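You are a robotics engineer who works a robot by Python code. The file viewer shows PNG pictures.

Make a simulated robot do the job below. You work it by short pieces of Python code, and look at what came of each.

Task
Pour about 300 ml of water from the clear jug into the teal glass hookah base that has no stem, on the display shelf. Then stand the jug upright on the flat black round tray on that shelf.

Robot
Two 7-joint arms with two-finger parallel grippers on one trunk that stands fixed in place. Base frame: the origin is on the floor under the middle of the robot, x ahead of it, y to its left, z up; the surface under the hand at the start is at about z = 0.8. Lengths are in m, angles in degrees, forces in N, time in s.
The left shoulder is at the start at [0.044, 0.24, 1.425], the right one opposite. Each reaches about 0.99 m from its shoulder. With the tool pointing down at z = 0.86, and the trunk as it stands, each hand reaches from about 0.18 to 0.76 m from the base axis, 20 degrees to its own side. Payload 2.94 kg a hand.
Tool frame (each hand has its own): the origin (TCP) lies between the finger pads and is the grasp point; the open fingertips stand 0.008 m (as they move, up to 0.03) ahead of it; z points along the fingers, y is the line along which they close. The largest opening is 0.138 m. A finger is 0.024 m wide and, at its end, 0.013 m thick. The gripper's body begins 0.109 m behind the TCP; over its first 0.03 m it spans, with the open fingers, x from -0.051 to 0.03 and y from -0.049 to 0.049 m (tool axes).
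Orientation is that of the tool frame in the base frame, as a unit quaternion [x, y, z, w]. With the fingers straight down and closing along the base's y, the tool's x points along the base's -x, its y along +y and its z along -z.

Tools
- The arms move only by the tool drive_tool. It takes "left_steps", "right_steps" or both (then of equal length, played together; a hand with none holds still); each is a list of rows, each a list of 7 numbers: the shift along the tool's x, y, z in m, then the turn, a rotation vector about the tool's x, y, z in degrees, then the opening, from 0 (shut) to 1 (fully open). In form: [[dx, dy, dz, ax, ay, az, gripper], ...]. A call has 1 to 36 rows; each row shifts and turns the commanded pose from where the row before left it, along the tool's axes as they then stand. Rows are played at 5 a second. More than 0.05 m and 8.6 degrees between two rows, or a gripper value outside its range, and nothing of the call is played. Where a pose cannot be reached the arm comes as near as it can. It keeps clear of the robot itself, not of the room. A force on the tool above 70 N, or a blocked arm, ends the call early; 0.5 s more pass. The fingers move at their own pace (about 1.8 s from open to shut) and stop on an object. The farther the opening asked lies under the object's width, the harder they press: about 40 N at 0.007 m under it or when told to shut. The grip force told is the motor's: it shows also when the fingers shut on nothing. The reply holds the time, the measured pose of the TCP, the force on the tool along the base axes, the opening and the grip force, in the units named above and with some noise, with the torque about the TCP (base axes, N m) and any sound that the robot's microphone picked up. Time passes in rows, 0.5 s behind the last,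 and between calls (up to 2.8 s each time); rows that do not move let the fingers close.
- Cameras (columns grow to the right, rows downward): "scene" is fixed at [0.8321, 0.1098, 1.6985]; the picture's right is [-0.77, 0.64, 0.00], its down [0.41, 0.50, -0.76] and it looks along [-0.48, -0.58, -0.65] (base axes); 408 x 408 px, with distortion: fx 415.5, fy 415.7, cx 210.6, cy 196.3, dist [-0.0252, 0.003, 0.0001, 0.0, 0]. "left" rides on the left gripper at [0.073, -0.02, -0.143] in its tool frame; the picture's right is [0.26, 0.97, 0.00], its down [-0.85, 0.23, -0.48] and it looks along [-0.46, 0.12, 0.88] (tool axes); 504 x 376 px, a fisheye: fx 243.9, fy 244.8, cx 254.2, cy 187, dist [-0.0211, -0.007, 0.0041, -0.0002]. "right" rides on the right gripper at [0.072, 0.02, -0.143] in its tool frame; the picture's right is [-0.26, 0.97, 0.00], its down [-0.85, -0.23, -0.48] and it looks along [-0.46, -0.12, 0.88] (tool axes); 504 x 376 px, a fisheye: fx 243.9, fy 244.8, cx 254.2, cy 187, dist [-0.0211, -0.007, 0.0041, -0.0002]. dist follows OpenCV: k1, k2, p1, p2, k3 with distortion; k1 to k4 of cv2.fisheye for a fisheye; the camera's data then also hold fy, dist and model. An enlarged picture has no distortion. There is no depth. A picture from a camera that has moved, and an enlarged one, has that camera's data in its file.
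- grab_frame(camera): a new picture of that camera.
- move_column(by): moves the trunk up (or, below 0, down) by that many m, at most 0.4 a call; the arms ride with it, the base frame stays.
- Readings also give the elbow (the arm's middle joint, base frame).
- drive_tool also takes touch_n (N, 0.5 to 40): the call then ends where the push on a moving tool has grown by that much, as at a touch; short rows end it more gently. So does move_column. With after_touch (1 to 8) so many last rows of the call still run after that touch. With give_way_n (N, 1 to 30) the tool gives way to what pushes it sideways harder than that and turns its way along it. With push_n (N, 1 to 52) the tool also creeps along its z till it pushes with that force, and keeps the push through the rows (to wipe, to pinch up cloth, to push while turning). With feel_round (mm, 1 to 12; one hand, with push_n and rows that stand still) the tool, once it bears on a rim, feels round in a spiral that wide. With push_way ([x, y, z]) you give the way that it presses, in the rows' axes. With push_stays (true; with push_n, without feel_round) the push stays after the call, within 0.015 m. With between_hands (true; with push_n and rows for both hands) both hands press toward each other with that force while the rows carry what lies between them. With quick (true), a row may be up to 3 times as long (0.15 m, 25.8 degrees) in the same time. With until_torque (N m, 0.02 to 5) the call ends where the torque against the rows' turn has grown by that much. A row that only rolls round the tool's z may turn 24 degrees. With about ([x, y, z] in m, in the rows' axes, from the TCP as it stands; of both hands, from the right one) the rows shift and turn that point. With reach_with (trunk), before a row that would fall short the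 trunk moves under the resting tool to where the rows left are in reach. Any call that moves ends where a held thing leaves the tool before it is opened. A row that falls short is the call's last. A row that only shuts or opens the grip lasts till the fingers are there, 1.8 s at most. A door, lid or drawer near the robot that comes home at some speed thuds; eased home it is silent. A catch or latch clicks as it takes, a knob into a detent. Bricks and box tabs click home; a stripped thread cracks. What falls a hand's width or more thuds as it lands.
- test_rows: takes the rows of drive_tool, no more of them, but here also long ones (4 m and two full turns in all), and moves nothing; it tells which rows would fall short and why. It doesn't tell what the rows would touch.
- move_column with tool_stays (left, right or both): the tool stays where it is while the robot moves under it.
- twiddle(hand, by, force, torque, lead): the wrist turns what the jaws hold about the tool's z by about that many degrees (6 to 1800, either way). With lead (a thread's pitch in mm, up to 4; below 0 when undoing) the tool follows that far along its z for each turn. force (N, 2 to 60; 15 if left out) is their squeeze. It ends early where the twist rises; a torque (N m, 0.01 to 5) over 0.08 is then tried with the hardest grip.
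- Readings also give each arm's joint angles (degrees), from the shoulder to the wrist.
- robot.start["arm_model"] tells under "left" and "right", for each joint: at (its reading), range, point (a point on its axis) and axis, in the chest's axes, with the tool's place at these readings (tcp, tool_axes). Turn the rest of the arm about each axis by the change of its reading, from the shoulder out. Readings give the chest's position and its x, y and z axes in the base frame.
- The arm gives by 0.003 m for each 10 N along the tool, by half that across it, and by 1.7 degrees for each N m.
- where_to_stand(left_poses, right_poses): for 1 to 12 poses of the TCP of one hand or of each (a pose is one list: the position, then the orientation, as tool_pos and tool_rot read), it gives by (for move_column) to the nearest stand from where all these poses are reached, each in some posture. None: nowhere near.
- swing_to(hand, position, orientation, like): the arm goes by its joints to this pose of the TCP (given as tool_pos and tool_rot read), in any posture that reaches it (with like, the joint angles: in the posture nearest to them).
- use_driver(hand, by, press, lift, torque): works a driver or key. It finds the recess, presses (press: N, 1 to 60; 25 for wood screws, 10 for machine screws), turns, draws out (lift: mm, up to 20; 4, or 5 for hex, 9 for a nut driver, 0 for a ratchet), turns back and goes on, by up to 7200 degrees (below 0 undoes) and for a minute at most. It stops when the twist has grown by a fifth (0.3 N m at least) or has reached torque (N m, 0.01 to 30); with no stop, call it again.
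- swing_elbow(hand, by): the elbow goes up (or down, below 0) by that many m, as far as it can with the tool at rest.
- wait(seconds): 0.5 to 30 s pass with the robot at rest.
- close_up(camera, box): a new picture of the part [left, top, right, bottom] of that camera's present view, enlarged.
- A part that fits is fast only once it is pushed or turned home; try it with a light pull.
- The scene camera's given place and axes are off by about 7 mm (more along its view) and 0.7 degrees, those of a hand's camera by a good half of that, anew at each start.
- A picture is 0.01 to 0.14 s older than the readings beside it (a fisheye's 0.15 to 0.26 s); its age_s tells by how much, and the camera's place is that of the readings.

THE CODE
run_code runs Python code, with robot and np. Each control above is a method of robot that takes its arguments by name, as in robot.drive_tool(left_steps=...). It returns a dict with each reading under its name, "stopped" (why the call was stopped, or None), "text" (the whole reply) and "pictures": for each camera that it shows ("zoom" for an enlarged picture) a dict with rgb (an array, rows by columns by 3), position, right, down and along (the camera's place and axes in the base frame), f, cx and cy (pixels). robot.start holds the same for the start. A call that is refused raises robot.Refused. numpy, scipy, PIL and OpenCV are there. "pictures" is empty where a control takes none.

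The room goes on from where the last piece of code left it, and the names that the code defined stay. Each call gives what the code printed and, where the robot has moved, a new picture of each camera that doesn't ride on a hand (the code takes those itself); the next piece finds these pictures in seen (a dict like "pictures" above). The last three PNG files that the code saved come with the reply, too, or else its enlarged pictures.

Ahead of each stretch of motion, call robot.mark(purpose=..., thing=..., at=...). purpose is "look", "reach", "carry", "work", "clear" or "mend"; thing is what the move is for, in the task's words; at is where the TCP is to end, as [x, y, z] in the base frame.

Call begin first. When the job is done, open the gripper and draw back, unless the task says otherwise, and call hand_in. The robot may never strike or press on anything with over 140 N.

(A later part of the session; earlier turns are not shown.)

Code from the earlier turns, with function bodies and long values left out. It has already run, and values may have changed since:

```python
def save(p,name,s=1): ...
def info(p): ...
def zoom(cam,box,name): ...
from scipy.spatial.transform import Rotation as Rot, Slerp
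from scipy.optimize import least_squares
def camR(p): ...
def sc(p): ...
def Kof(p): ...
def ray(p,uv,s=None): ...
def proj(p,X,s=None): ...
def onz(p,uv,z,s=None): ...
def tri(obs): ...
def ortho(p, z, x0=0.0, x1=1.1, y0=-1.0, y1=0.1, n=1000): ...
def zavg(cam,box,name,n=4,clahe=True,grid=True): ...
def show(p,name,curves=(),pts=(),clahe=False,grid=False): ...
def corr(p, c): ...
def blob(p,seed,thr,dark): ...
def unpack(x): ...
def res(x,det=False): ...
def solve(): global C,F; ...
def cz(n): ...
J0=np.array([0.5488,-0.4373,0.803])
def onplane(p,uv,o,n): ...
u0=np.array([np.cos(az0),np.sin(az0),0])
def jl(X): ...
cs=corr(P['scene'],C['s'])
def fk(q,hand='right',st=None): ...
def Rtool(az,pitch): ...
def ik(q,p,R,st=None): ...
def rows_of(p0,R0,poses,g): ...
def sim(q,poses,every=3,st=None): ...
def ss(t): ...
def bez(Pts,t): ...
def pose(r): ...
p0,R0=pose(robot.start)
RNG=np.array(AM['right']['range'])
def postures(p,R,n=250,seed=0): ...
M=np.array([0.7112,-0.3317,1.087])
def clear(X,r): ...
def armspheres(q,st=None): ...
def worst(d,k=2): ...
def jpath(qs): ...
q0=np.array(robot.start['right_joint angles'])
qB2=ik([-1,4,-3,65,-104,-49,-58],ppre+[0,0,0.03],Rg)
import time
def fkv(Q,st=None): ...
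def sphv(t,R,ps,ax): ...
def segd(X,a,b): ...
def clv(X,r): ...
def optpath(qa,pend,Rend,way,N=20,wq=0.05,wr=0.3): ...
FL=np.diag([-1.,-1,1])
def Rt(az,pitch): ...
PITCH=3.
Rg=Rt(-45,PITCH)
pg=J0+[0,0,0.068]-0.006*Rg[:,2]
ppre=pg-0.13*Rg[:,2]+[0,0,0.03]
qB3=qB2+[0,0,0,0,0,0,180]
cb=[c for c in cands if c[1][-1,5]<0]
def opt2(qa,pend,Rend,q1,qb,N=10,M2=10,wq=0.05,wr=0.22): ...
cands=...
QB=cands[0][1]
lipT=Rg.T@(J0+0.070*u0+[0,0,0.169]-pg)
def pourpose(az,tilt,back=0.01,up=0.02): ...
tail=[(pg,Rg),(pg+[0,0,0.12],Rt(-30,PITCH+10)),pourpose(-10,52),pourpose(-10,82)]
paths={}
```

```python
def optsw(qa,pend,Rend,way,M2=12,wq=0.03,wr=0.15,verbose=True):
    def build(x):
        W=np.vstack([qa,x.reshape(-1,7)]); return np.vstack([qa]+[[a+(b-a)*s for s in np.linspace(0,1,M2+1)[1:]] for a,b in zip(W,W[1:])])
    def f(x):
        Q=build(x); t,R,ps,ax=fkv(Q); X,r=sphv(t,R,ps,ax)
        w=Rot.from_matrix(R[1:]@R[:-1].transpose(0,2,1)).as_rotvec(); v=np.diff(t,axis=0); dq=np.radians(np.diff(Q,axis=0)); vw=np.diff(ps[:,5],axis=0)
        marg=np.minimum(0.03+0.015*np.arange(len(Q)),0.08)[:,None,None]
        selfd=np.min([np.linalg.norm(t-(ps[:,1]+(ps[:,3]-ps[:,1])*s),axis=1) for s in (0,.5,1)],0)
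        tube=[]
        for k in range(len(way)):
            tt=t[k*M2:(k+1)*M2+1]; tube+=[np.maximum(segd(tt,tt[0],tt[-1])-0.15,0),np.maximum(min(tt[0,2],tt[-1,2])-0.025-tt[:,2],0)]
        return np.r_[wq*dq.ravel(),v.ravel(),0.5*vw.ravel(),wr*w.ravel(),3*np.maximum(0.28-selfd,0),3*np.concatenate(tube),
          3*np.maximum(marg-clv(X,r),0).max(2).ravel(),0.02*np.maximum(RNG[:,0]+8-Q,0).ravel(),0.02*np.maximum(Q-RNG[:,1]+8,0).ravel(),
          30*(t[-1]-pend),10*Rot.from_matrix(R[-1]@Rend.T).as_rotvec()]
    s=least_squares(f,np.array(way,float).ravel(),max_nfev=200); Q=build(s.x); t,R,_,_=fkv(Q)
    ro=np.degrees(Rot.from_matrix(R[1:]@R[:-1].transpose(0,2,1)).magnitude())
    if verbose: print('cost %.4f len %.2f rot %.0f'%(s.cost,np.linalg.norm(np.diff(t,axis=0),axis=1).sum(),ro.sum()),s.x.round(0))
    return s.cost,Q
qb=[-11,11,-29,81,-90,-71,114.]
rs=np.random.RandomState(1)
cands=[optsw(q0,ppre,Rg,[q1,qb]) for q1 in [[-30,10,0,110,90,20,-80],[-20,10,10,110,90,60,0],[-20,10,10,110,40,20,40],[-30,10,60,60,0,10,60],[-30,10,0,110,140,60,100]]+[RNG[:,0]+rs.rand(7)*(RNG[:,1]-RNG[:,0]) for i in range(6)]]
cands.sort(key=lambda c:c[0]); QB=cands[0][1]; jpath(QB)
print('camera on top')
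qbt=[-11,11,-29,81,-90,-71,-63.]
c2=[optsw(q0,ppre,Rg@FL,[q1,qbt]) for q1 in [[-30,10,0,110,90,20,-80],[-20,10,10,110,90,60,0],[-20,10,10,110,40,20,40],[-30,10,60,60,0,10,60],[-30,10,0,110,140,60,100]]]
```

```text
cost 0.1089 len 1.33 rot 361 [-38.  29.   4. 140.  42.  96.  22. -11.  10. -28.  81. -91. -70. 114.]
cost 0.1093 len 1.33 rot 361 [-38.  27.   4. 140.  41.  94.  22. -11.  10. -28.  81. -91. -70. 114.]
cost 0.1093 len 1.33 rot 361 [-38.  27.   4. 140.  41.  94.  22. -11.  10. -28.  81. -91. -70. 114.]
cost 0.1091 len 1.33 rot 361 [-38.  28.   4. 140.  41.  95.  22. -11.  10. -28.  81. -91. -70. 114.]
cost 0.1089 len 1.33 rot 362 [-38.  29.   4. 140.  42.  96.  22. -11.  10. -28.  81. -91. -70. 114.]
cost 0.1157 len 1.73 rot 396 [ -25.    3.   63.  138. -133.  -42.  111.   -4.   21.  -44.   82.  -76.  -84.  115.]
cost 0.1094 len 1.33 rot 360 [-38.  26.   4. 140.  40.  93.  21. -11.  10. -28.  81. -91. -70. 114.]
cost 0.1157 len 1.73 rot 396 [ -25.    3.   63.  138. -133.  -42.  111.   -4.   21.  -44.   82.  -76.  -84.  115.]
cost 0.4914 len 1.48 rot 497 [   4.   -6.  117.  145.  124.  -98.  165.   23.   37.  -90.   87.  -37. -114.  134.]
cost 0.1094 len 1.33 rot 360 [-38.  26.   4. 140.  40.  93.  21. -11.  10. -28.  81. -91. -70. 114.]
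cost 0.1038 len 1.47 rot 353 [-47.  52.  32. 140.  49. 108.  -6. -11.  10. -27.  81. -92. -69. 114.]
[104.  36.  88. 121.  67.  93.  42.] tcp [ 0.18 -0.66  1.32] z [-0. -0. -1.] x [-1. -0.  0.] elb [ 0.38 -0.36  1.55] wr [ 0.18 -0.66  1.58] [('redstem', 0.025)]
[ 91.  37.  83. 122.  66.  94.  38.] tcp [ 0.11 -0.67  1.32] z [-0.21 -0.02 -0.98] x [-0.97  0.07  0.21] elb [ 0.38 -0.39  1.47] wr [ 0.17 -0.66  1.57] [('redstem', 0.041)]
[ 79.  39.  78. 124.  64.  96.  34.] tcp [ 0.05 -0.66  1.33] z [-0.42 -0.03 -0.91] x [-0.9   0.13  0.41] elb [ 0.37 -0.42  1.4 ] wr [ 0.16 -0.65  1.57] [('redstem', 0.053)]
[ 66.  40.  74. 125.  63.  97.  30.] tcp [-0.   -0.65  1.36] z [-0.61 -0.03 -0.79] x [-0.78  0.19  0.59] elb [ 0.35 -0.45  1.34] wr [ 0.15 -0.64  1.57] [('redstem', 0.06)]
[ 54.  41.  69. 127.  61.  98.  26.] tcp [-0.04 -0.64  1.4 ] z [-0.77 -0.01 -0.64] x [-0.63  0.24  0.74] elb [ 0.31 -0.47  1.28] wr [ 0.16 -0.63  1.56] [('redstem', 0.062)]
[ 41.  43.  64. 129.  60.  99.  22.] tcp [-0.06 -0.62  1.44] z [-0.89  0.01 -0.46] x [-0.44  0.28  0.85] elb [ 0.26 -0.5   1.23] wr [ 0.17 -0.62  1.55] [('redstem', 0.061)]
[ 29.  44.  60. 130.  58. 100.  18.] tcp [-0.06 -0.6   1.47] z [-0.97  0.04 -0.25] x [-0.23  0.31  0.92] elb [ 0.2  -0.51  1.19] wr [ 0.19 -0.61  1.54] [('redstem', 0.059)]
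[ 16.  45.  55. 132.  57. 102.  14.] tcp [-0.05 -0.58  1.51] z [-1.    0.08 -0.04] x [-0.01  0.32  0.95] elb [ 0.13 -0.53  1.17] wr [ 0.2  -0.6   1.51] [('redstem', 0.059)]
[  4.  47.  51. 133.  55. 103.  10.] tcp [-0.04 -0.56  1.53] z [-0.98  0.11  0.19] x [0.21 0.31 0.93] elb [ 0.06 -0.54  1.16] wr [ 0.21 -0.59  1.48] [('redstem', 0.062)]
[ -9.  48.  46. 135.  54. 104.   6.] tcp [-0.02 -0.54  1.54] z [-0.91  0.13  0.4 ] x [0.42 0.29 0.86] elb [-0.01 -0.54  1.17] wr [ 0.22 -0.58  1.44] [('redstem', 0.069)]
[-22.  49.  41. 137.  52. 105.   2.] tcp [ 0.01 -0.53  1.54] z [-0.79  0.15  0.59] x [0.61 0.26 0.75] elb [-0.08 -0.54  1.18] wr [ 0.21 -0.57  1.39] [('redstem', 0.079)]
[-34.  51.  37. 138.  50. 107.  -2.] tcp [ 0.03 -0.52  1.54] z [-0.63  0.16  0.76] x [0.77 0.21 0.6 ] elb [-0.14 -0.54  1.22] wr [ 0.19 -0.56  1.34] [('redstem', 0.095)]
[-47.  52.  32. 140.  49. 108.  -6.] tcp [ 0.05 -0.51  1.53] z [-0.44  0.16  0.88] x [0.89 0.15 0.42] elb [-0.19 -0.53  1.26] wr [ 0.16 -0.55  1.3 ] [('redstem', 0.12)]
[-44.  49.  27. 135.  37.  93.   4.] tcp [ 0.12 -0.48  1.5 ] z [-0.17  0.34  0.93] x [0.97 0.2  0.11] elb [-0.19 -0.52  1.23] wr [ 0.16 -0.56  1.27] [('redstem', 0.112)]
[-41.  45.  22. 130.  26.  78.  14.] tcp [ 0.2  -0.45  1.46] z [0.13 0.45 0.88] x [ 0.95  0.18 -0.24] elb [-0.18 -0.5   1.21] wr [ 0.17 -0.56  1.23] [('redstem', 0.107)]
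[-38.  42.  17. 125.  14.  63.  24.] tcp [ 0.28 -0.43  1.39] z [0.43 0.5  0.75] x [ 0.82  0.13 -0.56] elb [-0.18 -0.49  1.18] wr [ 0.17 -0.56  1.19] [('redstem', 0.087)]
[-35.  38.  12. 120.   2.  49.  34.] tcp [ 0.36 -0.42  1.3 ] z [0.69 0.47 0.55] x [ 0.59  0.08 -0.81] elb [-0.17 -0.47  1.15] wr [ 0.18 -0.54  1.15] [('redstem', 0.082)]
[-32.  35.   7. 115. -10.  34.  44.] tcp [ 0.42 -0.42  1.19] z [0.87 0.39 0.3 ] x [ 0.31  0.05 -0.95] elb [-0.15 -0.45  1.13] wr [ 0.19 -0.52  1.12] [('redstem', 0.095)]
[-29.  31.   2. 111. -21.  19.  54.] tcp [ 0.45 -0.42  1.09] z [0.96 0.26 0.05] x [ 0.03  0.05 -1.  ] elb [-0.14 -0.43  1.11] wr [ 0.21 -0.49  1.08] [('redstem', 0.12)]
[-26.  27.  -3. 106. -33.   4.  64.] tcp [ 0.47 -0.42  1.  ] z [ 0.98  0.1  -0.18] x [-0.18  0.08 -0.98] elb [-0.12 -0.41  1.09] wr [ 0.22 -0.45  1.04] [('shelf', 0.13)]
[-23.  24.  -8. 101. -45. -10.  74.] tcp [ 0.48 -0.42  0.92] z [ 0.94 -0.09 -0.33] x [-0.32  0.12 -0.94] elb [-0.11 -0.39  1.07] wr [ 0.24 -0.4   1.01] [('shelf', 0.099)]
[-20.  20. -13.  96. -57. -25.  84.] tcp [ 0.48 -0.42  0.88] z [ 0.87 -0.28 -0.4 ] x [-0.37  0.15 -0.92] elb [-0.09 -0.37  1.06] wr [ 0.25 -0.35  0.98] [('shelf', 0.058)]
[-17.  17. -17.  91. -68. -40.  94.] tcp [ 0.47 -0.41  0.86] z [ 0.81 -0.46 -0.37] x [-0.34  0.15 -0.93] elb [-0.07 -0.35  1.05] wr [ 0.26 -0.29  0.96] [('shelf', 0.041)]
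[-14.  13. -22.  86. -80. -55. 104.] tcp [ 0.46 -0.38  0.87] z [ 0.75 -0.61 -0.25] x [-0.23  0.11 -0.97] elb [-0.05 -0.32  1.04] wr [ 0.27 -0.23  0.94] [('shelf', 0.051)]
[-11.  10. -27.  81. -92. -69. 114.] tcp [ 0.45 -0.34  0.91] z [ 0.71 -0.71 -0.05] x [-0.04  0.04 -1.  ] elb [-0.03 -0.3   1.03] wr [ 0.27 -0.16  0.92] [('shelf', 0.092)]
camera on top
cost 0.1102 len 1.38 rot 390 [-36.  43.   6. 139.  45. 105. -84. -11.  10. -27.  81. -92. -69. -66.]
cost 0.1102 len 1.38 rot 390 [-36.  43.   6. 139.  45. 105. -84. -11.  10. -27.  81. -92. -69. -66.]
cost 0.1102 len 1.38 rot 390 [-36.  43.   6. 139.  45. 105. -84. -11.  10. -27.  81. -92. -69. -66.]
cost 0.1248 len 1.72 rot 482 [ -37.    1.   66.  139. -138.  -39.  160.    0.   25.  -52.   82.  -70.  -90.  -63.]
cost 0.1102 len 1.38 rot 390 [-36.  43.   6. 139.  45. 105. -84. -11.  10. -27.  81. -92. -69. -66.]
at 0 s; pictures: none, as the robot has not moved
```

```python
def zat(p,uv,xy):
    d=ray(p,uv); t=((np.array(xy)-p['position'][:2])@d[:,:2].T)/(d[:,:2]**2).sum(1); return p['position']+d*t[:,None]
print('stem',zat(cz('s_far'),[(145,25),(143,0),(185,735)],(0.273,-0.714)))
print('black thing',onz(cs,[(870,410)],0.0))
PITCH=5.
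Rg=Rtool(-45,PITCH); pg=J0+[0,0,0.068]-0.006*Rg[:,2]; ppre=pg-0.13*Rg[:,2]+[0,0,0.04]
c2=[]
for wr_ in (0.05,0.1):
  for q1 in [[-36,43,6,139,45,105,-84],[-20,10,10,110,90,60,0],[-40,10,20,120,90,20,-100],[-30,10,60,60,0,10,-60],[-30,10,0,110,140,60,-100]]:
    c2.append((wr_,)+optsw(q0,ppre,Rg,[q1,qbt],wq=0.01,wr=wr_))
QB=min([c for c in c2 if c[0]==0.05],key=lambda c:c[1])[2]; jpath(QB)
```

```text
stem [[ 0.2732 -0.7142  1.4128]
 [ 0.2734 -0.7143  1.4216]
 [ 0.2738 -0.7145  1.105 ]]
black thing [[-1.3704 -0.7393  0.    ]]
cost 0.0767 len 1.37 rot 391 [-36.  48.   9. 139.  48. 107. -33. -12.  11. -28.  86. -88. -69. -71.]
cost 0.0767 len 1.37 rot 389 [-38.  47.   8. 139.  49. 108. -51. -12.  11. -28.  86. -88. -69. -71.]
cost 0.0767 len 1.37 rot 390 [-38.  47.   7. 139.  49. 108. -58. -12.  11. -28.  86. -88. -69. -71.]
cost 0.0879 len 1.68 rot 568 [ -39.    0.   78.  137. -156.  -34.  -64.   -1.   26.  -50.   87.  -69.  -89.  -67.]
cost 0.3921 len 1.75 rot 524 [-36.  20. -19. 140. 111.  95. -66. -13.   9. -26.  86. -89. -68. -71.]
cost 0.0840 len 1.37 rot 389 [-38.  47.   8. 139.  48. 107. -52. -12.  11. -28.  86. -87. -70. -71.]
cost 0.0840 len 1.37 rot 389 [-38.  47.   8. 139.  48. 107. -50. -12.  11. -28.  86. -87. -70. -71.]
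cost 0.0841 len 1.36 rot 389 [-38.  46.   7. 139.  48. 106. -57. -12.  11. -28.  86. -88. -70. -71.]
cost 0.0841 len 1.37 rot 389 [-38.  48.   8. 139.  49. 108. -53. -12.  11. -28.  86. -88. -70. -71.]
cost 0.4053 len 1.74 rot 525 [-37.  19. -19. 140. 111.  96. -64. -13.   9. -27.  86. -89. -68. -71.]
[104.  36.  88. 121.  67.  93.  42.] tcp [ 0.18 -0.66  1.32] z [-0. -0. -1.] x [-1. -0.  0.] elb [ 0.38 -0.36  1.55] wr [ 0.18 -0.66  1.58] [('redstem', 0.025)]
[ 92.  37.  81. 122.  66.  94.  34.] tcp [ 0.11 -0.67  1.33] z [-0.22 -0.06 -0.97] x [-0.98  0.    0.22] elb [ 0.39 -0.39  1.48] wr [ 0.17 -0.65  1.58] [('redstem', 0.041)]
[ 80.  38.  74. 124.  64.  96.  26.] tcp [ 0.06 -0.67  1.36] z [-0.43 -0.1  -0.9 ] x [-0.9   0.01  0.43] elb [ 0.38 -0.41  1.41] wr [ 0.17 -0.64  1.59] [('redstem', 0.049)]
[ 68.  39.  68. 125.  63.  97.  18.] tcp [ 0.02 -0.66  1.4 ] z [-0.62 -0.12 -0.77] x [-0.78  0.    0.62] elb [ 0.36 -0.44  1.35] wr [ 0.18 -0.62  1.6 ] [('redstem', 0.051)]
[ 57.  40.  61. 127.  61.  98.  11.] tcp [-0.   -0.64  1.44] z [-0.78 -0.14 -0.61] x [-0.61 -0.01  0.79] elb [ 0.33 -0.46  1.29] wr [ 0.2  -0.6   1.59] [('redstem', 0.052)]
[ 45.  41.  54. 128.  60.  99.   3.] tcp [-0.   -0.62  1.47] z [-0.9  -0.14 -0.41] x [-0.41 -0.03  0.91] elb [ 0.28 -0.48  1.24] wr [ 0.23 -0.59  1.58] [('redstem', 0.057)]
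[ 33.  42.  48. 130.  58. 100.  -5.] tcp [ 0.01 -0.6   1.5 ] z [-0.97 -0.14 -0.18] x [-0.17 -0.06  0.98] elb [ 0.23 -0.49  1.2 ] wr [ 0.26 -0.57  1.55] [('redstem', 0.068)]
[ 21.  43.  41. 131.  56. 102. -12.] tcp [ 0.03 -0.58  1.52] z [-0.99 -0.13  0.06] x [ 0.07 -0.11  0.99] elb [ 0.17 -0.51  1.17] wr [ 0.28 -0.55  1.5 ] [('redstem', 0.082)]
[ 10.  44.  34. 133.  55. 103. -20.] tcp [ 0.05 -0.57  1.52] z [-0.95 -0.12  0.29] x [ 0.31 -0.17  0.93] elb [ 0.1  -0.52  1.15] wr [ 0.3  -0.54  1.45] [('redstem', 0.095)]
[ -2.  44.  28. 135.  53. 104. -28.] tcp [ 0.08 -0.55  1.51] z [-0.85 -0.12  0.51] x [ 0.52 -0.25  0.81] elb [ 0.03 -0.52  1.14] wr [ 0.3  -0.52  1.38] [('redstem', 0.108)]
[-14.  45.  21. 136.  52. 105. -36.] tcp [ 0.1  -0.54  1.49] z [-0.71 -0.13  0.7 ] x [ 0.69 -0.35  0.64] elb [-0.04 -0.52  1.15] wr [ 0.28 -0.51  1.31] [('redstem', 0.123)]
[-26.  46.  14. 138.  50. 106. -43.] tcp [ 0.11 -0.53  1.46] z [-0.52 -0.15  0.84] x [ 0.79 -0.44  0.42] elb [-0.1  -0.52  1.17] wr [ 0.25 -0.49  1.25] [('redstem', 0.134)]
[-38.  47.   8. 139.  49. 108. -51.] tcp [ 0.11 -0.52  1.43] z [-0.31 -0.18  0.93] x [ 0.82 -0.54  0.17] elb [-0.16 -0.51  1.2 ] wr [ 0.19 -0.48  1.19] [('redstem', 0.144)]
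[-35.  44.   5. 135.  37.  93. -53.] tcp [ 0.17 -0.47  1.42] z [-0.09  0.04  0.99] x [ 0.81 -0.58  0.1 ] elb [-0.16 -0.5   1.18] wr [ 0.2  -0.48  1.17] [('redstem', 0.136)]
[-33.  41.   2. 130.  26.  78. -54.] tcp [ 0.24 -0.41  1.39] z [0.15 0.24 0.96] x [ 0.76 -0.65  0.04] elb [-0.15 -0.48  1.16] wr [ 0.2  -0.48  1.15] [('redstem', 0.135)]
[-31.  38.  -1. 126.  15.  63. -56.] tcp [ 0.31 -0.36  1.34] z [0.4  0.39 0.83] x [ 0.69 -0.73  0.02] elb [-0.15 -0.47  1.14] wr [ 0.21 -0.47  1.12] [('redstem', 0.141)]
[-29.  35.  -4. 121.   3.  49. -58.] tcp [ 0.38 -0.33  1.26] z [0.62 0.48 0.62] x [ 0.59 -0.81  0.04] elb [-0.14 -0.45  1.12] wr [ 0.22 -0.45  1.1 ] [('redstem', 0.154)]
[-27.  32.  -7. 117.  -8.  34. -59.] tcp [ 0.43 -0.3   1.17] z [0.79 0.49 0.37] x [ 0.49 -0.87  0.11] elb [-0.13 -0.44  1.11] wr [ 0.23 -0.43  1.08] [('redstem', 0.172)]
[-25.  29. -10. 113. -19.  19. -61.] tcp [ 0.47 -0.3   1.08] z [0.9  0.42 0.1 ] x [ 0.39 -0.89  0.23] elb [-0.11 -0.42  1.09] wr [ 0.23 -0.4   1.05] [('teal', 0.174)]
[-23.  26. -13. 108. -31.   4. -63.] tcp [ 0.49 -0.3   1.  ] z [ 0.95  0.28 -0.13] x [ 0.31 -0.87  0.38] elb [-0.1  -0.4   1.08] wr [ 0.24 -0.37  1.03] [('shelf', 0.109)]
[-20.  23. -16. 104. -42. -10. -64.] tcp [ 0.5  -0.32  0.93] z [ 0.95  0.09 -0.31] x [ 0.25 -0.8   0.55] elb [-0.09 -0.38  1.06] wr [ 0.25 -0.34  1.01] [('shelf', 0.055)]
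[-18.  20. -19.  99. -53. -25. -66.] tcp [ 0.49 -0.33  0.89] z [ 0.91 -0.14 -0.39] x [ 0.21 -0.67  0.71] elb [-0.08 -0.36  1.05] wr [ 0.26 -0.3   0.99] [('shelf', 0.03)]
[-16.  17. -22.  95. -65. -40. -68.] tcp [ 0.49 -0.35  0.88] z [ 0.85 -0.36 -0.38] x [ 0.17 -0.5   0.85] elb [-0.06 -0.34  1.04] wr [ 0.27 -0.25  0.98] [('shelf', 0.033)]
[-14.  14. -25.  90. -76. -55. -69.] tcp [ 0.47 -0.35  0.89] z [ 0.78 -0.56 -0.27] x [ 0.12 -0.29  0.95] elb [-0.05 -0.32  1.04] wr [ 0.27 -0.21  0.96] [('shelf', 0.061)]
[-12.  11. -28.  86. -88. -69. -71.] tcp [ 0.45 -0.34  0.92] z [ 0.71 -0.7  -0.09] x [ 0.06 -0.06  1.  ] elb [-0.03 -0.3   1.03] wr [ 0.27 -0.16  0.95] [('shelf', 0.106)]
at 0 s; pictures: none, as the robot has not moved
```

```python
pS=pg-0.17*Rg[:,2]+[0,0,0.085]; RS=Rtool(-40,8)
c,QB=optsw(q0,pS,RS,[[-38,47,8,139,49,108,-51],qbt],wq=0.02,wr=0.08)
jpath(QB); t,R,_,_=fkv(QB)
for k in (0,1):
    tt=t[k*12:(k+1)*12+1]; print(segd(tt,tt[0],tt[-1]).max(),min(tt[0,2],tt[-1,2])-tt[:,2].min())
print(pS)
```

```text
cost 0.0763 len 1.36 rot 374 [-37.  51.  15. 139.  49. 108. -66. -15.  18. -38. 101. -79. -74. -80.]
[104.  36.  88. 121.  67.  93.  42.] tcp [ 0.18 -0.66  1.32] z [-0. -0. -1.] x [-1. -0.  0.] elb [ 0.38 -0.36  1.55] wr [ 0.18 -0.66  1.58] [('redstem', 0.025)]
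[ 92.  37.  82. 122.  66.  94.  33.] tcp [ 0.11 -0.67  1.33] z [-0.21 -0.05 -0.98] x [-0.98 -0.02  0.21] elb [ 0.38 -0.39  1.48] wr [ 0.17 -0.66  1.58] [('redstem', 0.042)]
[ 80.  39.  76. 124.  64.  96.  24.] tcp [ 0.06 -0.67  1.35] z [-0.42 -0.08 -0.91] x [-0.91 -0.04  0.42] elb [ 0.38 -0.42  1.41] wr [ 0.16 -0.64  1.59] [('redstem', 0.052)]
[ 69.  40.  69. 125.  63.  97.  15.] tcp [ 0.01 -0.66  1.39] z [-0.61 -0.1  -0.79] x [-0.79 -0.06  0.61] elb [ 0.36 -0.44  1.35] wr [ 0.17 -0.63  1.59] [('redstem', 0.055)]
[ 57.  41.  63. 127.  61.  98.   6.] tcp [-0.01 -0.64  1.43] z [-0.77 -0.1  -0.63] x [-0.63 -0.09  0.77] elb [ 0.32 -0.47  1.3 ] wr [ 0.18 -0.61  1.59] [('redstem', 0.055)]
[ 45.  42.  57. 128.  60.  99.  -3.] tcp [-0.02 -0.62  1.47] z [-0.89 -0.1  -0.44] x [-0.43 -0.13  0.89] elb [ 0.28 -0.49  1.25] wr [ 0.21 -0.6   1.58] [('redstem', 0.055)]
[ 33.  44.  51. 130.  58. 100. -12.] tcp [-0.01 -0.6   1.5 ] z [-0.97 -0.09 -0.23] x [-0.21 -0.18  0.96] elb [ 0.23 -0.5   1.21] wr [ 0.23 -0.58  1.56] [('redstem', 0.06)]
[ 22.  45.  45. 131.  57. 102. -21.] tcp [ 0.   -0.59  1.52] z [-1.   -0.07  0.  ] x [ 0.02 -0.25  0.97] elb [ 0.17 -0.52  1.18] wr [ 0.26 -0.57  1.52] [('redstem', 0.07)]
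[ 10.  46.  39. 133.  55. 103. -30.] tcp [ 0.03 -0.57  1.53] z [-0.97 -0.06  0.23] x [ 0.24 -0.33  0.91] elb [ 0.1  -0.53  1.16] wr [ 0.28 -0.55  1.47] [('redstem', 0.083)]
[ -2.  47.  33. 134.  54. 104. -39.] tcp [ 0.05 -0.55  1.53] z [-0.89 -0.05  0.45] x [ 0.43 -0.42  0.8 ] elb [ 0.04 -0.54  1.16] wr [ 0.28 -0.54  1.41] [('redstem', 0.095)]
[-14.  49.  27. 136.  52. 105. -48.] tcp [ 0.08 -0.54  1.52] z [-0.76 -0.04  0.65] x [ 0.57 -0.53  0.63] elb [-0.03 -0.54  1.16] wr [ 0.27 -0.53  1.35] [('redstem', 0.104)]
[-25.  50.  21. 137.  51. 107. -57.] tcp [ 0.1  -0.53  1.5 ] z [-0.59 -0.05  0.81] x [ 0.64 -0.63  0.43] elb [-0.09 -0.54  1.18] wr [ 0.25 -0.52  1.29] [('redstem', 0.106)]
[-37.  51.  15. 139.  49. 108. -66.] tcp [ 0.1  -0.52  1.47] z [-0.38 -0.07  0.92] x [ 0.65 -0.73  0.21] elb [-0.15 -0.53  1.22] wr [ 0.2  -0.5   1.23] [('redstem', 0.113)]
[-35.  48.  10. 136.  39.  93. -67.] tcp [ 0.17 -0.47  1.46] z [-0.15  0.13  0.98] x [ 0.63 -0.75  0.19] elb [-0.15 -0.52  1.2 ] wr [ 0.21 -0.5   1.21] [('redstem', 0.126)]
[-33.  45.   6. 132.  28.  77. -68.] tcp [ 0.24 -0.41  1.43] z [0.1  0.3  0.95] x [ 0.6  -0.78  0.18] elb [-0.15 -0.51  1.18] wr [ 0.21 -0.49  1.18] [('redstem', 0.125)]
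[-31.  43.   2. 129.  17.  62. -69.] tcp [ 0.31 -0.36  1.37] z [0.36 0.44 0.82] x [ 0.55 -0.81  0.2 ] elb [-0.14 -0.49  1.16] wr [ 0.21 -0.48  1.16] [('redstem', 0.132)]
[-30.  40.  -3. 126.   6.  47. -71.] tcp [ 0.37 -0.32  1.3 ] z [0.58 0.52 0.63] x [ 0.49 -0.83  0.24] elb [-0.13 -0.48  1.14] wr [ 0.22 -0.46  1.14] [('redstem', 0.147)]
[-28.  37.  -7. 123.  -4.  32. -72.] tcp [ 0.42 -0.3   1.21] z [0.75 0.54 0.39] x [ 0.44 -0.84  0.31] elb [-0.13 -0.46  1.13] wr [ 0.22 -0.43  1.12] [('redstem', 0.17)]
[-26.  34. -11. 120. -15.  17. -73.] tcp [ 0.45 -0.28  1.13] z [0.87 0.48 0.13] x [ 0.39 -0.82  0.41] elb [-0.12 -0.45  1.11] wr [ 0.23 -0.4   1.09] [('teal', 0.185)]
[-24.  32. -16. 117. -26.   2. -74.] tcp [ 0.47 -0.28  1.05] z [ 0.93  0.35 -0.1 ] x [ 0.35 -0.77  0.53] elb [-0.11 -0.43  1.1 ] wr [ 0.23 -0.37  1.07] [('teal', 0.164)]
[-22.  29. -20. 114. -36. -14. -76.] tcp [ 0.48 -0.29  0.99] z [ 0.95  0.17 -0.27] x [ 0.31 -0.69  0.65] elb [-0.1  -0.42  1.08] wr [ 0.24 -0.33  1.06] [('shelf', 0.115)]
[-20.  26. -25. 111. -47. -29. -77.] tcp [ 0.48 -0.3   0.95] z [ 0.93 -0.04 -0.36] x [ 0.28 -0.57  0.77] elb [-0.09 -0.4   1.07] wr [ 0.24 -0.29  1.04] [('shelf', 0.09)]
[-18.  23. -29. 108. -58. -44. -78.] tcp [ 0.47 -0.31  0.93] z [ 0.89 -0.26 -0.37] x [ 0.24 -0.42  0.87] elb [-0.08 -0.38  1.06] wr [ 0.24 -0.24  1.03] [('shelf', 0.091)]
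[-16.  21. -33. 104. -69. -59. -79.] tcp [ 0.45 -0.32  0.94] z [ 0.84 -0.47 -0.29] x [ 0.18 -0.26  0.95] elb [-0.07 -0.36  1.05] wr [ 0.24 -0.2   1.02] [('shelf', 0.115)]
[-15.  18. -38. 101. -79. -74. -80.] tcp [ 0.43 -0.31  0.97] z [ 0.76 -0.64 -0.14] x [ 0.11 -0.09  0.99] elb [-0.06 -0.34  1.04] wr [ 0.23 -0.15  1.01] [('shelf', 0.16)]
0.16026536316766926 0.0
0.15959849627609707 0.037832025351234644
[ 0.4248 -0.3133  0.9713]
at 0 s; pictures: none, as the robot has not moved
```

```python
lipT=Rg.T@(J0+0.070*u0+[0,0,0.169]-pg); print(lipT)
def pourpose(az,tilt,back=0.01,up=0.02):
    R=Rtool(az,PITCH+tilt); a=np.radians(az)
    return M+[-back*np.cos(a),-back*np.sin(a),up]-R@lipT,R
def p7(p,R): return [*map(float,p),*map(float,Rot.from_matrix(R).as_quat())]
q1=QB[12].copy(); t1,R1,_,_=fk(q1)
T0=np.array([0.3974,-0.5233,0.804])
print(robot.where_to_stand(right_poses=[p7(t1,R1),p7(pS,RS),p7(pg,Rg),p7(*pourpose(-10,52)),p7(*pourpose(-10,82)),p7(pg+T0-J0,Rg),p7(pg+T0-J0-0.1*u0+[0,0,0.03],Rg)])['text'])
```

```text
[0.1067 0.     0.0669]
by: -0.1
at 0 s; pictures: scene
```

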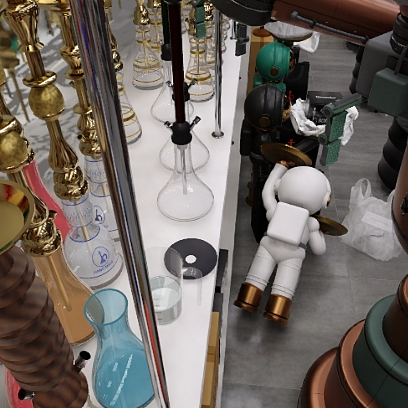

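```python
for n,pp in dict(q1=p7(t1,R1),S=p7(pS,RS),pre=p7(ppre,Rg),g=p7(pg,Rg),a=p7(*pourpose(-10,52)),b=p7(*pourpose(-10,82)),pl=p7(pg+T0-J0,Rg),out=p7(pg+T0-J0-0.1*u0+[0,0,0.03],Rg),S2=p7(pS+[0.0,-0.03,0],Rtool(-30,8))).items():
    print(n,robot.where_to_stand(right_poses=[pp])['text'])
```

```text
q1 by: 0.0
S by: 0.0
pre by: 0.0
g by: -0.1
a by: 0.0
b by: 0.0
pl by: 0.0
out by: 0.0
S2 by: 0.0
at 0 s; pictures: scene
```

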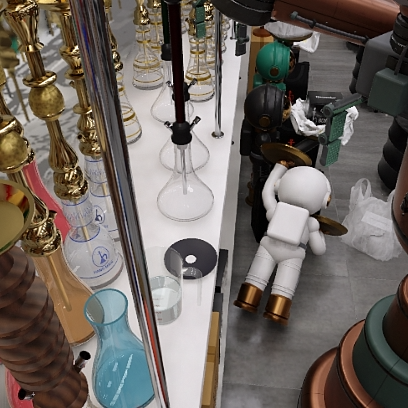

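```python
for d in ([0,0,0],[0.001,0,0],[0,0,0.005],[0,0,-0.02],[0,0,0.02],0.02*u0,-0.02*u0,0.05*u0,[0,0,-0.06],[0,0,0.06]):
    print(np.round(d,3),robot.where_to_stand(right_poses=[p7(pg+d,Rg)])['text'])
print(np.linalg.norm(pg-[0.044,-0.24,1.425]))
```

```text
[0 0 0] by: -0.1
[0.001 0.    0.   ] by: -0.1
[0.    0.    0.005] by: -0.1
[ 0.    0.   -0.02] by: -0.1
[0.   0.   0.02] by: -0.1
[ 0.014 -0.014  0.   ] by: -0.1
[-0.014  0.014 -0.   ] by: -0.1
[ 0.035 -0.035  0.   ] by: -0.1
[ 0.    0.   -0.06] by: -0.1
[0.   0.   0.06] by: 0.0
0.7708359570729463
at 0 s; pictures: scene
```

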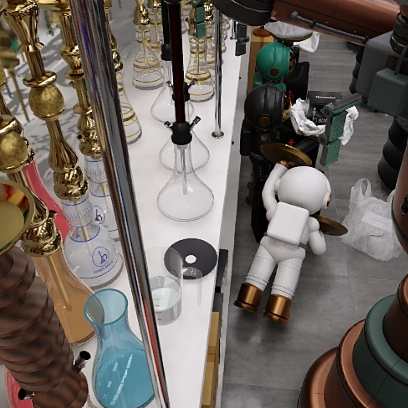

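```python
print(robot.test_rows(right_steps=rows_of(p0,R0,[(pg,Rg)],1.0))['text'])
print(robot.where_to_stand(right_poses=[p7(pg,Rg@FL)])['text'])
for az,pi in ((-45,15),(-35,5),(-55,5),(-20,5)): print(az,pi,robot.where_to_stand(right_poses=[p7(pg,Rtool(az,pi))])['text'])
print(robot.test_rows(right_steps=rows_of(p0,R0,[(np.array([0.2,-0.6,0.9]),R0),(np.array([0.3,-0.55,0.8]),Rtool(-100,60)),(pg,Rg)],1.0))['text'])
```

```text
1 rows, max step 0.6187 m 147.22 deg
right hand would fall short: row 1 (row 1: the arm would meet the other arm; short by 0.35 m and 83.0 degrees; another posture of the arm reaches the last pose; with reach_with the robot looks for a place from which the rows are in reach)
by: -0.1
-45 15 by: 0.0
-35 5 by: -0.1
-55 5 by: -0.1
-20 5 by: -0.1
3 rows, max step 0.4246 m 84.55 deg
right hand would fall short: row 3 (row 3: the arm would meet the robot's body; short by 0.281 m and 76.0 degrees; another posture of the arm reaches the last pose; with reach_with the robot looks for a place from which the rows are in reach)
at 0 s; pictures: scene
```

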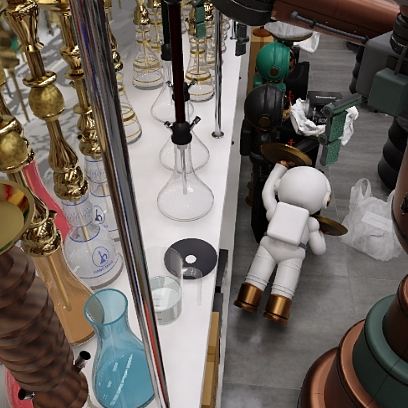

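```python
def st(r):
    print('stopped',r['stopped'],'t',r['time'],'pos',r['right_tool_pos'],'F',r['right_ft_force'],'T',r['right_ft_torque'],'gap',r['right_finger_gap'],r['right_grip_force'],'q',r['right_joint angles'],'elb',r['right_elbow'],'chest',r['chest position'])
robot.mark(purpose='reach',thing='clear jug',at=[float(v) for v in pg])
r=robot.swing_to(hand='right',position=p7(t1,R1)[:3],orientation=p7(t1,R1)[3:],like=[float(v) for v in q1])
print(r['text'])
qn=np.array(r['right_joint angles']); q2=QB[-1].copy()
jpath([qn+(q2-qn)*s for s in np.linspace(0,1,9)])
```

```text
Traceback (most recent call last):
  File "code26", line 5, in <module>
    r=robot.swing_to(hand='right',position=p7(t1,R1)[:3],orientation=p7(t1,R1)[3:],like=[float(v) for v in q1])
Refused: it found no way there; nothing moved
at 0 s; pictures: scene
```

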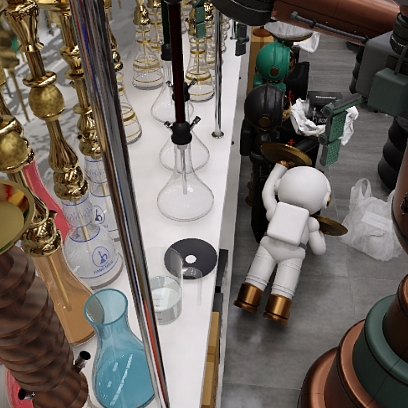

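```python
def minnorm(qa,pa,Ra,pb,rv,N=8):
    Q=[qa]
    for s in np.linspace(0,1,N+1)[1:]:
        q=Q[-1].copy(); p=pa+(pb-pa)*s; R=Rot.from_rotvec(rv*s).as_matrix()@Ra
        for it in range(3):
            t,Rt_,ps,ax=[a[0] for a in fkv(q[None])]
            e=np.r_[p-t,0.3*Rot.from_matrix(R@Rt_.T).as_rotvec()]; J=np.r_[np.cross(ax,t-ps).T,0.3*ax.T]
            q+=np.degrees(J.T@np.linalg.solve(J@J.T+1e-4*np.eye(6),e))
        Q.append(q)
    return np.array(Q)
def pathcost(Q,k0,wq=0.02,wr=0.08,lim=14):
    t,R,ps,ax=fkv(Q); X,r=sphv(t,R,ps,ax)
    w=Rot.from_matrix(R[1:]@R[:-1].transpose(0,2,1)).as_rotvec(); v=np.diff(t,axis=0); dq=np.radians(np.diff(Q,axis=0)); vw=np.diff(ps[:,5],axis=0)
    marg=np.minimum(0.03+0.02*np.arange(len(Q)),0.09)[:,None,None]*np.array([1,1,1,1,1,1,1,0.7,1])
    selfd=np.min([np.linalg.norm(t-(ps[:,1]+(ps[:,3]-ps[:,1])*s),axis=1) for s in (0,.5,1)],0)
    tt=t[k0:]; tube=[np.maximum(segd(tt,tt[0],tt[-1])-0.15,0),np.maximum(min(tt[0,2],tt[-1,2])-0.025-tt[:,2],0)]
    return np.r_[wq*dq.ravel(),v.ravel(),0.5*vw.ravel(),wr*w.ravel(),3*np.maximum(0.3-selfd,0),3*np.concatenate(tube),
          3*np.maximum(marg-clv(X,r),0).max(2).ravel(),0.02*np.maximum(RNG[:,0]+lim-Q,0).ravel(),0.02*np.maximum(Q-RNG[:,1]+lim,0).ravel(),
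          0.8*(t[-1]-pS),0.2*Rot.from_matrix(R[-1]@RS.T).as_rotvec(),0.02*max(Q[-1,5]+35,0),0.02*max(Q[-1,4]+50,0),0.02*max(Q[-1,2]-10,0)]
def optc(pb,rv,qb):
    def build(x):
        Q=minnorm(q0,p0,R0,x[:3],x[3:6]); qe=x[6:]*60
        return np.vstack([Q,[Q[-1]+(qe-Q[-1])*s for s in np.linspace(0,1,11)[1:]]])
    s=least_squares(lambda x:pathcost(build(x),8),np.r_[pb,np.radians(rv),np.array(qb)/60],max_nfev=40)
    Q=build(s.x); t,R,_,_=fkv(Q)
    print('cost %.4f len %.2f rot %.0f'%(s.cost,np.linalg.norm(np.diff(t,axis=0),axis=1).sum(),np.degrees(Rot.from_matrix(R[1:]@R[:-1].transpose(0,2,1)).magnitude()).sum()),s.x[:3],np.degrees(s.x[3:6]).round(0),Q[8].round(0))
    return s.cost,Q,s.x
t0=time.time()
cc=[optc(pb,rv,qbt) for pb,rv in [([0.05,-0.55,0.9],[0,0,0]),([0.0,-0.55,1.2],[0,70,0]),([0.1,-0.4,0.8],[30,0,-40]),([0.1,-0.5,1.3],[0,130,0])]]
print(time.time()-t0)
cc.sort(key=lambda c:c[0]); jpath(cc[0][1])
```

```text
cost 0.1340 len 1.34 rot 466 [-0.286  -0.8072  0.9991] [-28. 100.  53.] [  8.   5. 134.  89. 150. -11.   0.]
cost 0.0766 len 0.94 rot 453 [ 0.0321 -0.5104  1.5054] [-95. 156. -39.] [ -8.  13.  66. 128.  10.  69. 123.]
cost 0.2485 len 1.71 rot 508 [-0.3453 -0.8897  0.8083] [-26.  79.  -1.] [ -9.  41. 109.  16.  65.  66. 141.]
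cost 0.0766 len 0.94 rot 453 [ 0.0321 -0.5104  1.5054] [-95. 156. -39.] [ -8.  13.  66. 128.  10.  69. 123.]
7.4679834842681885
[104.  36.  88. 121.  67.  93.  42.] tcp [ 0.18 -0.66  1.32] z [-0. -0. -1.] x [-1. -0.  0.] elb [ 0.38 -0.36  1.55] wr [ 0.18 -0.66  1.58] [('redstem', 0.025)]
[ 95.  22.  80. 126.  63.  86.  50.] tcp [ 0.17 -0.64  1.34] z [-0.34 -0.19 -0.92] x [-0.94  0.12  0.32] elb [ 0.41 -0.29  1.47] wr [ 0.25 -0.59  1.58] [('redstem', 0.036)]
[ 83.  11.  73. 129.  55.  80.  60.] tcp [ 0.15 -0.62  1.37] z [-0.64 -0.32 -0.7 ] x [-0.77  0.28  0.57] elb [ 0.42 -0.24  1.38] wr [ 0.31 -0.54  1.55] [('redstem', 0.054)]
[ 70.   3.  67. 130.  47.  74.  70.] tcp [ 0.13 -0.6   1.39] z [-0.85 -0.37 -0.37] x [-0.51  0.48  0.71] elb [ 0.39 -0.22  1.28] wr [ 0.35 -0.51  1.48] [('redstem', 0.067)]
[ 56.  -1.  62. 130.  37.  70.  81.] tcp [ 0.11 -0.59  1.41] z [-0.94 -0.33  0.01] x [-0.22  0.66  0.72] elb [ 0.35 -0.22  1.19] wr [ 0.35 -0.5   1.41] [('redstem', 0.086)]
[ 41.  -2.  59. 130.  28.  67.  92.] tcp [ 0.09 -0.57  1.44] z [-0.9  -0.21  0.39] x [0.07 0.8  0.59] elb [ 0.28 -0.23  1.12] wr [ 0.32 -0.51  1.34] [('redstem', 0.106)]
[ 24.   1.  58. 130.  20.  66. 103.] tcp [ 0.07 -0.55  1.46] z [-0.72 -0.02  0.69] x [0.31 0.89 0.35] elb [ 0.2  -0.27  1.06] wr [ 0.26 -0.54  1.28] [('redstem', 0.096)]
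[  8.   6.  60. 130.  14.  66. 113.] tcp [ 0.05 -0.53  1.48] z [-0.44  0.19  0.87] x [0.45 0.89 0.03] elb [ 0.09 -0.31  1.03] wr [ 0.17 -0.58  1.26] [('redstem', 0.097)]
[ -8.  13.  66. 128.  10.  69. 123.] tcp [ 0.03 -0.51  1.51] z [-0.11  0.4   0.91] x [ 0.47  0.83 -0.31] elb [-0.03 -0.36  1.04] wr [ 0.06 -0.61  1.27] [('redstem', 0.127)]
[-11.  12.  58. 128.   2.  58. 100.] tcp [ 0.12 -0.52  1.51] z [0.12 0.3  0.95] x [ 0.73  0.62 -0.28] elb [-0.04 -0.35  1.04] wr [ 0.09 -0.6   1.26] [('redstem', 0.117)]
[-14.  11.  50. 129.  -7.  48.  78.] tcp [ 0.2  -0.52  1.49] z [0.34 0.19 0.92] x [ 0.87  0.29 -0.39] elb [-0.05 -0.35  1.04] wr [ 0.11 -0.57  1.25] [('redstem', 0.08)]
[-16.  11.  43. 129. -16.  38.  55.] tcp [ 0.28 -0.52  1.45] z [0.55 0.1  0.83] x [ 0.84 -0.1  -0.54] elb [-0.07 -0.34  1.04] wr [ 0.14 -0.54  1.24] [('redstem', 0.071)]
[-19.  10.  35. 129. -24.  28.  33.] tcp [ 0.34 -0.51  1.4 ] z [0.71 0.01 0.7 ] x [ 0.62 -0.49 -0.62] elb [-0.08 -0.33  1.04] wr [ 0.16 -0.51  1.22] [('redstem', 0.092)]
[-21.   9.  27. 129. -33.  17.  10.] tcp [ 0.38 -0.5   1.35] z [ 0.83 -0.07  0.55] x [ 0.29 -0.8  -0.53] elb [-0.1  -0.32  1.05] wr [ 0.17 -0.48  1.21] [('redstem', 0.117)]
[-24.   9.  20. 130. -41.   7. -12.] tcp [ 0.41 -0.48  1.29] z [ 0.91 -0.15  0.4 ] x [-0.04 -0.96 -0.26] elb [-0.11 -0.31  1.05] wr [ 0.18 -0.44  1.19] [('redstem', 0.116)]
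[-26.   8.  12. 130. -50.  -3. -35.] tcp [ 0.43 -0.46  1.24] z [ 0.94 -0.23  0.25] x [-0.27 -0.95  0.13] elb [-0.13 -0.3   1.05] wr [ 0.19 -0.4   1.18] [('redstem', 0.137)]
[-29.   7.   4. 130. -58. -13. -57.] tcp [ 0.43 -0.44  1.2 ] z [ 0.94 -0.32  0.13] x [-0.34 -0.76  0.55] elb [-0.14 -0.29  1.06] wr [ 0.18 -0.35  1.16] [('redstem', 0.178)]
[-31.   6.  -3. 130. -67. -23. -80.] tcp [ 0.41 -0.41  1.16] z [ 0.91 -0.41  0.04] x [-0.23 -0.44  0.87] elb [-0.16 -0.28  1.06] wr [ 0.18 -0.31  1.15] [('redstem', 0.188)]
[ -34.    6.  -11.  131.  -75.  -34. -102.] tcp [ 0.39 -0.39  1.14] z [ 0.87 -0.49 -0.03] x [-0.   -0.06  1.  ] elb [-0.17 -0.27  1.07] wr [ 0.17 -0.26  1.15] [('redstem', 0.194)]
at 0 s; pictures: none, as the robot has not moved
```

```python
def nullv(t,ps,ax):
    J=np.concatenate([np.cross(ax,t[:,None]-ps),ax],2).transpose(0,2,1)
    n=np.stack([(-1)**i*np.linalg.det(np.delete(J,i,2)) for i in range(7)],1)
    return n/np.linalg.norm(n,axis=1)[:,None]
def optn(qa,pend,Rend,way,N=24,wq=0.08,wr=0.2,j2min=8,lim=14,wn=1.0):
    def f(x):
        Q=np.vstack([qa,x.reshape(-1,7)]); t,R,ps,ax=fkv(Q); X,r=sphv(t,R,ps,ax)
        w=Rot.from_matrix(R[1:]@R[:-1].transpose(0,2,1)).as_rotvec(); v=np.diff(t,axis=0); dq=np.radians(np.diff(Q,axis=0))
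        n=nullv(t,ps,ax); n=(n[1:]+n[:-1])/2
        marg=np.minimum(0.03+0.015*np.arange(N+1),0.09)[:,None,None]*np.array([1,1,1,1,1,1,0.7,0.8,1])
        selfd=np.min([np.linalg.norm(t-(ps[:,1]+(ps[:,3]-ps[:,1])*s),axis=1) for s in (0,.5,1)],0)
        return np.r_[wq*dq.ravel(),v.ravel(),wr*w.ravel(),2*np.diff(v,axis=0).ravel(),2*wr*np.diff(w,axis=0).ravel(),3*np.maximum(0.29-selfd,0),wn*(n*dq).sum(1),
          3*np.maximum(marg-clv(X,r),0).max(2).ravel(),0.02*np.maximum(RNG[:,0]+lim-Q,0).ravel(),0.02*np.maximum(Q-RNG[:,1]+lim,0).ravel(),0.02*np.maximum(j2min-Q[:,1],0),
          30*(t[-1]-pend),10*Rot.from_matrix(R[-1]@Rend.T).as_rotvec()]
    W=np.vstack([qa]+way); x0=np.array([[np.interp(s,np.linspace(0,1,len(W)),W[:,j]) for j in range(7)] for s in np.linspace(0,1,N+1)[1:]]).ravel()
    s=least_squares(f,x0,max_nfev=80); Q=np.vstack([qa,s.x.reshape(-1,7)]); t,R,_,_=fkv(Q)
    print('cost %.4f len %.2f rot %.0f'%(s.cost,np.linalg.norm(np.diff(t,axis=0),axis=1).sum(),np.degrees(Rot.from_matrix(R[1:]@R[:-1].transpose(0,2,1)).magnitude().sum())),Q[-1].round(0))
    return s.cost,Q
tail=[(pg,Rg),(pg+[0,0,0.12],Rtool(-30,PITCH+10)),pourpose(-10,52),pourpose(-10,82)]
paths={}
for nm,FLx,j7 in (('top',np.eye(3),-70),('below',FL,110)):
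  for j2 in (8,20):
    c,Q=optn(q0,ppre,Rg@FLx,[np.array(w,float) for w in [[-8,20,50,120,10,80,(42+j7)/2],[-11,15,-29,81,-90,-71,j7]]],j2min=j2)
    paths[nm,j2]=Q
    t,R,_,_=fkv(Q); ps_=[(t[i],Rot.from_matrix(R[i]).as_matrix()) for i in range(1,len(Q))]
    print(nm,j2,robot.test_rows(right_steps=rows_of(p0,R0,ps_+[(a,b@FLx) for a,b in tail],1.0))['text'])
```

```text
cost 0.0810 len 1.10 rot 393 [-11.  11. -29.  86. -87. -70. -71.]
28 rows, max step 0.1720 m 46.32 deg
top 8 every row is in reach
cost 0.0860 len 1.24 rot 380 [ -6.  20. -40.  86. -77. -81. -69.]
28 rows, max step 0.1720 m 46.32 deg
top 20 every row is in reach
cost 0.0606 len 0.97 rot 335 [-11.  11. -29.  86. -87. -70. 109.]
28 rows, max step 0.1720 m 46.32 deg
below 8 every row is in reach
cost 0.0700 len 1.09 rot 352 [ -7.  19. -39.  86. -78. -80. 110.]
28 rows, max step 0.1720 m 46.32 deg
below 20 every row is in reach
at 0 s; pictures: scene
```

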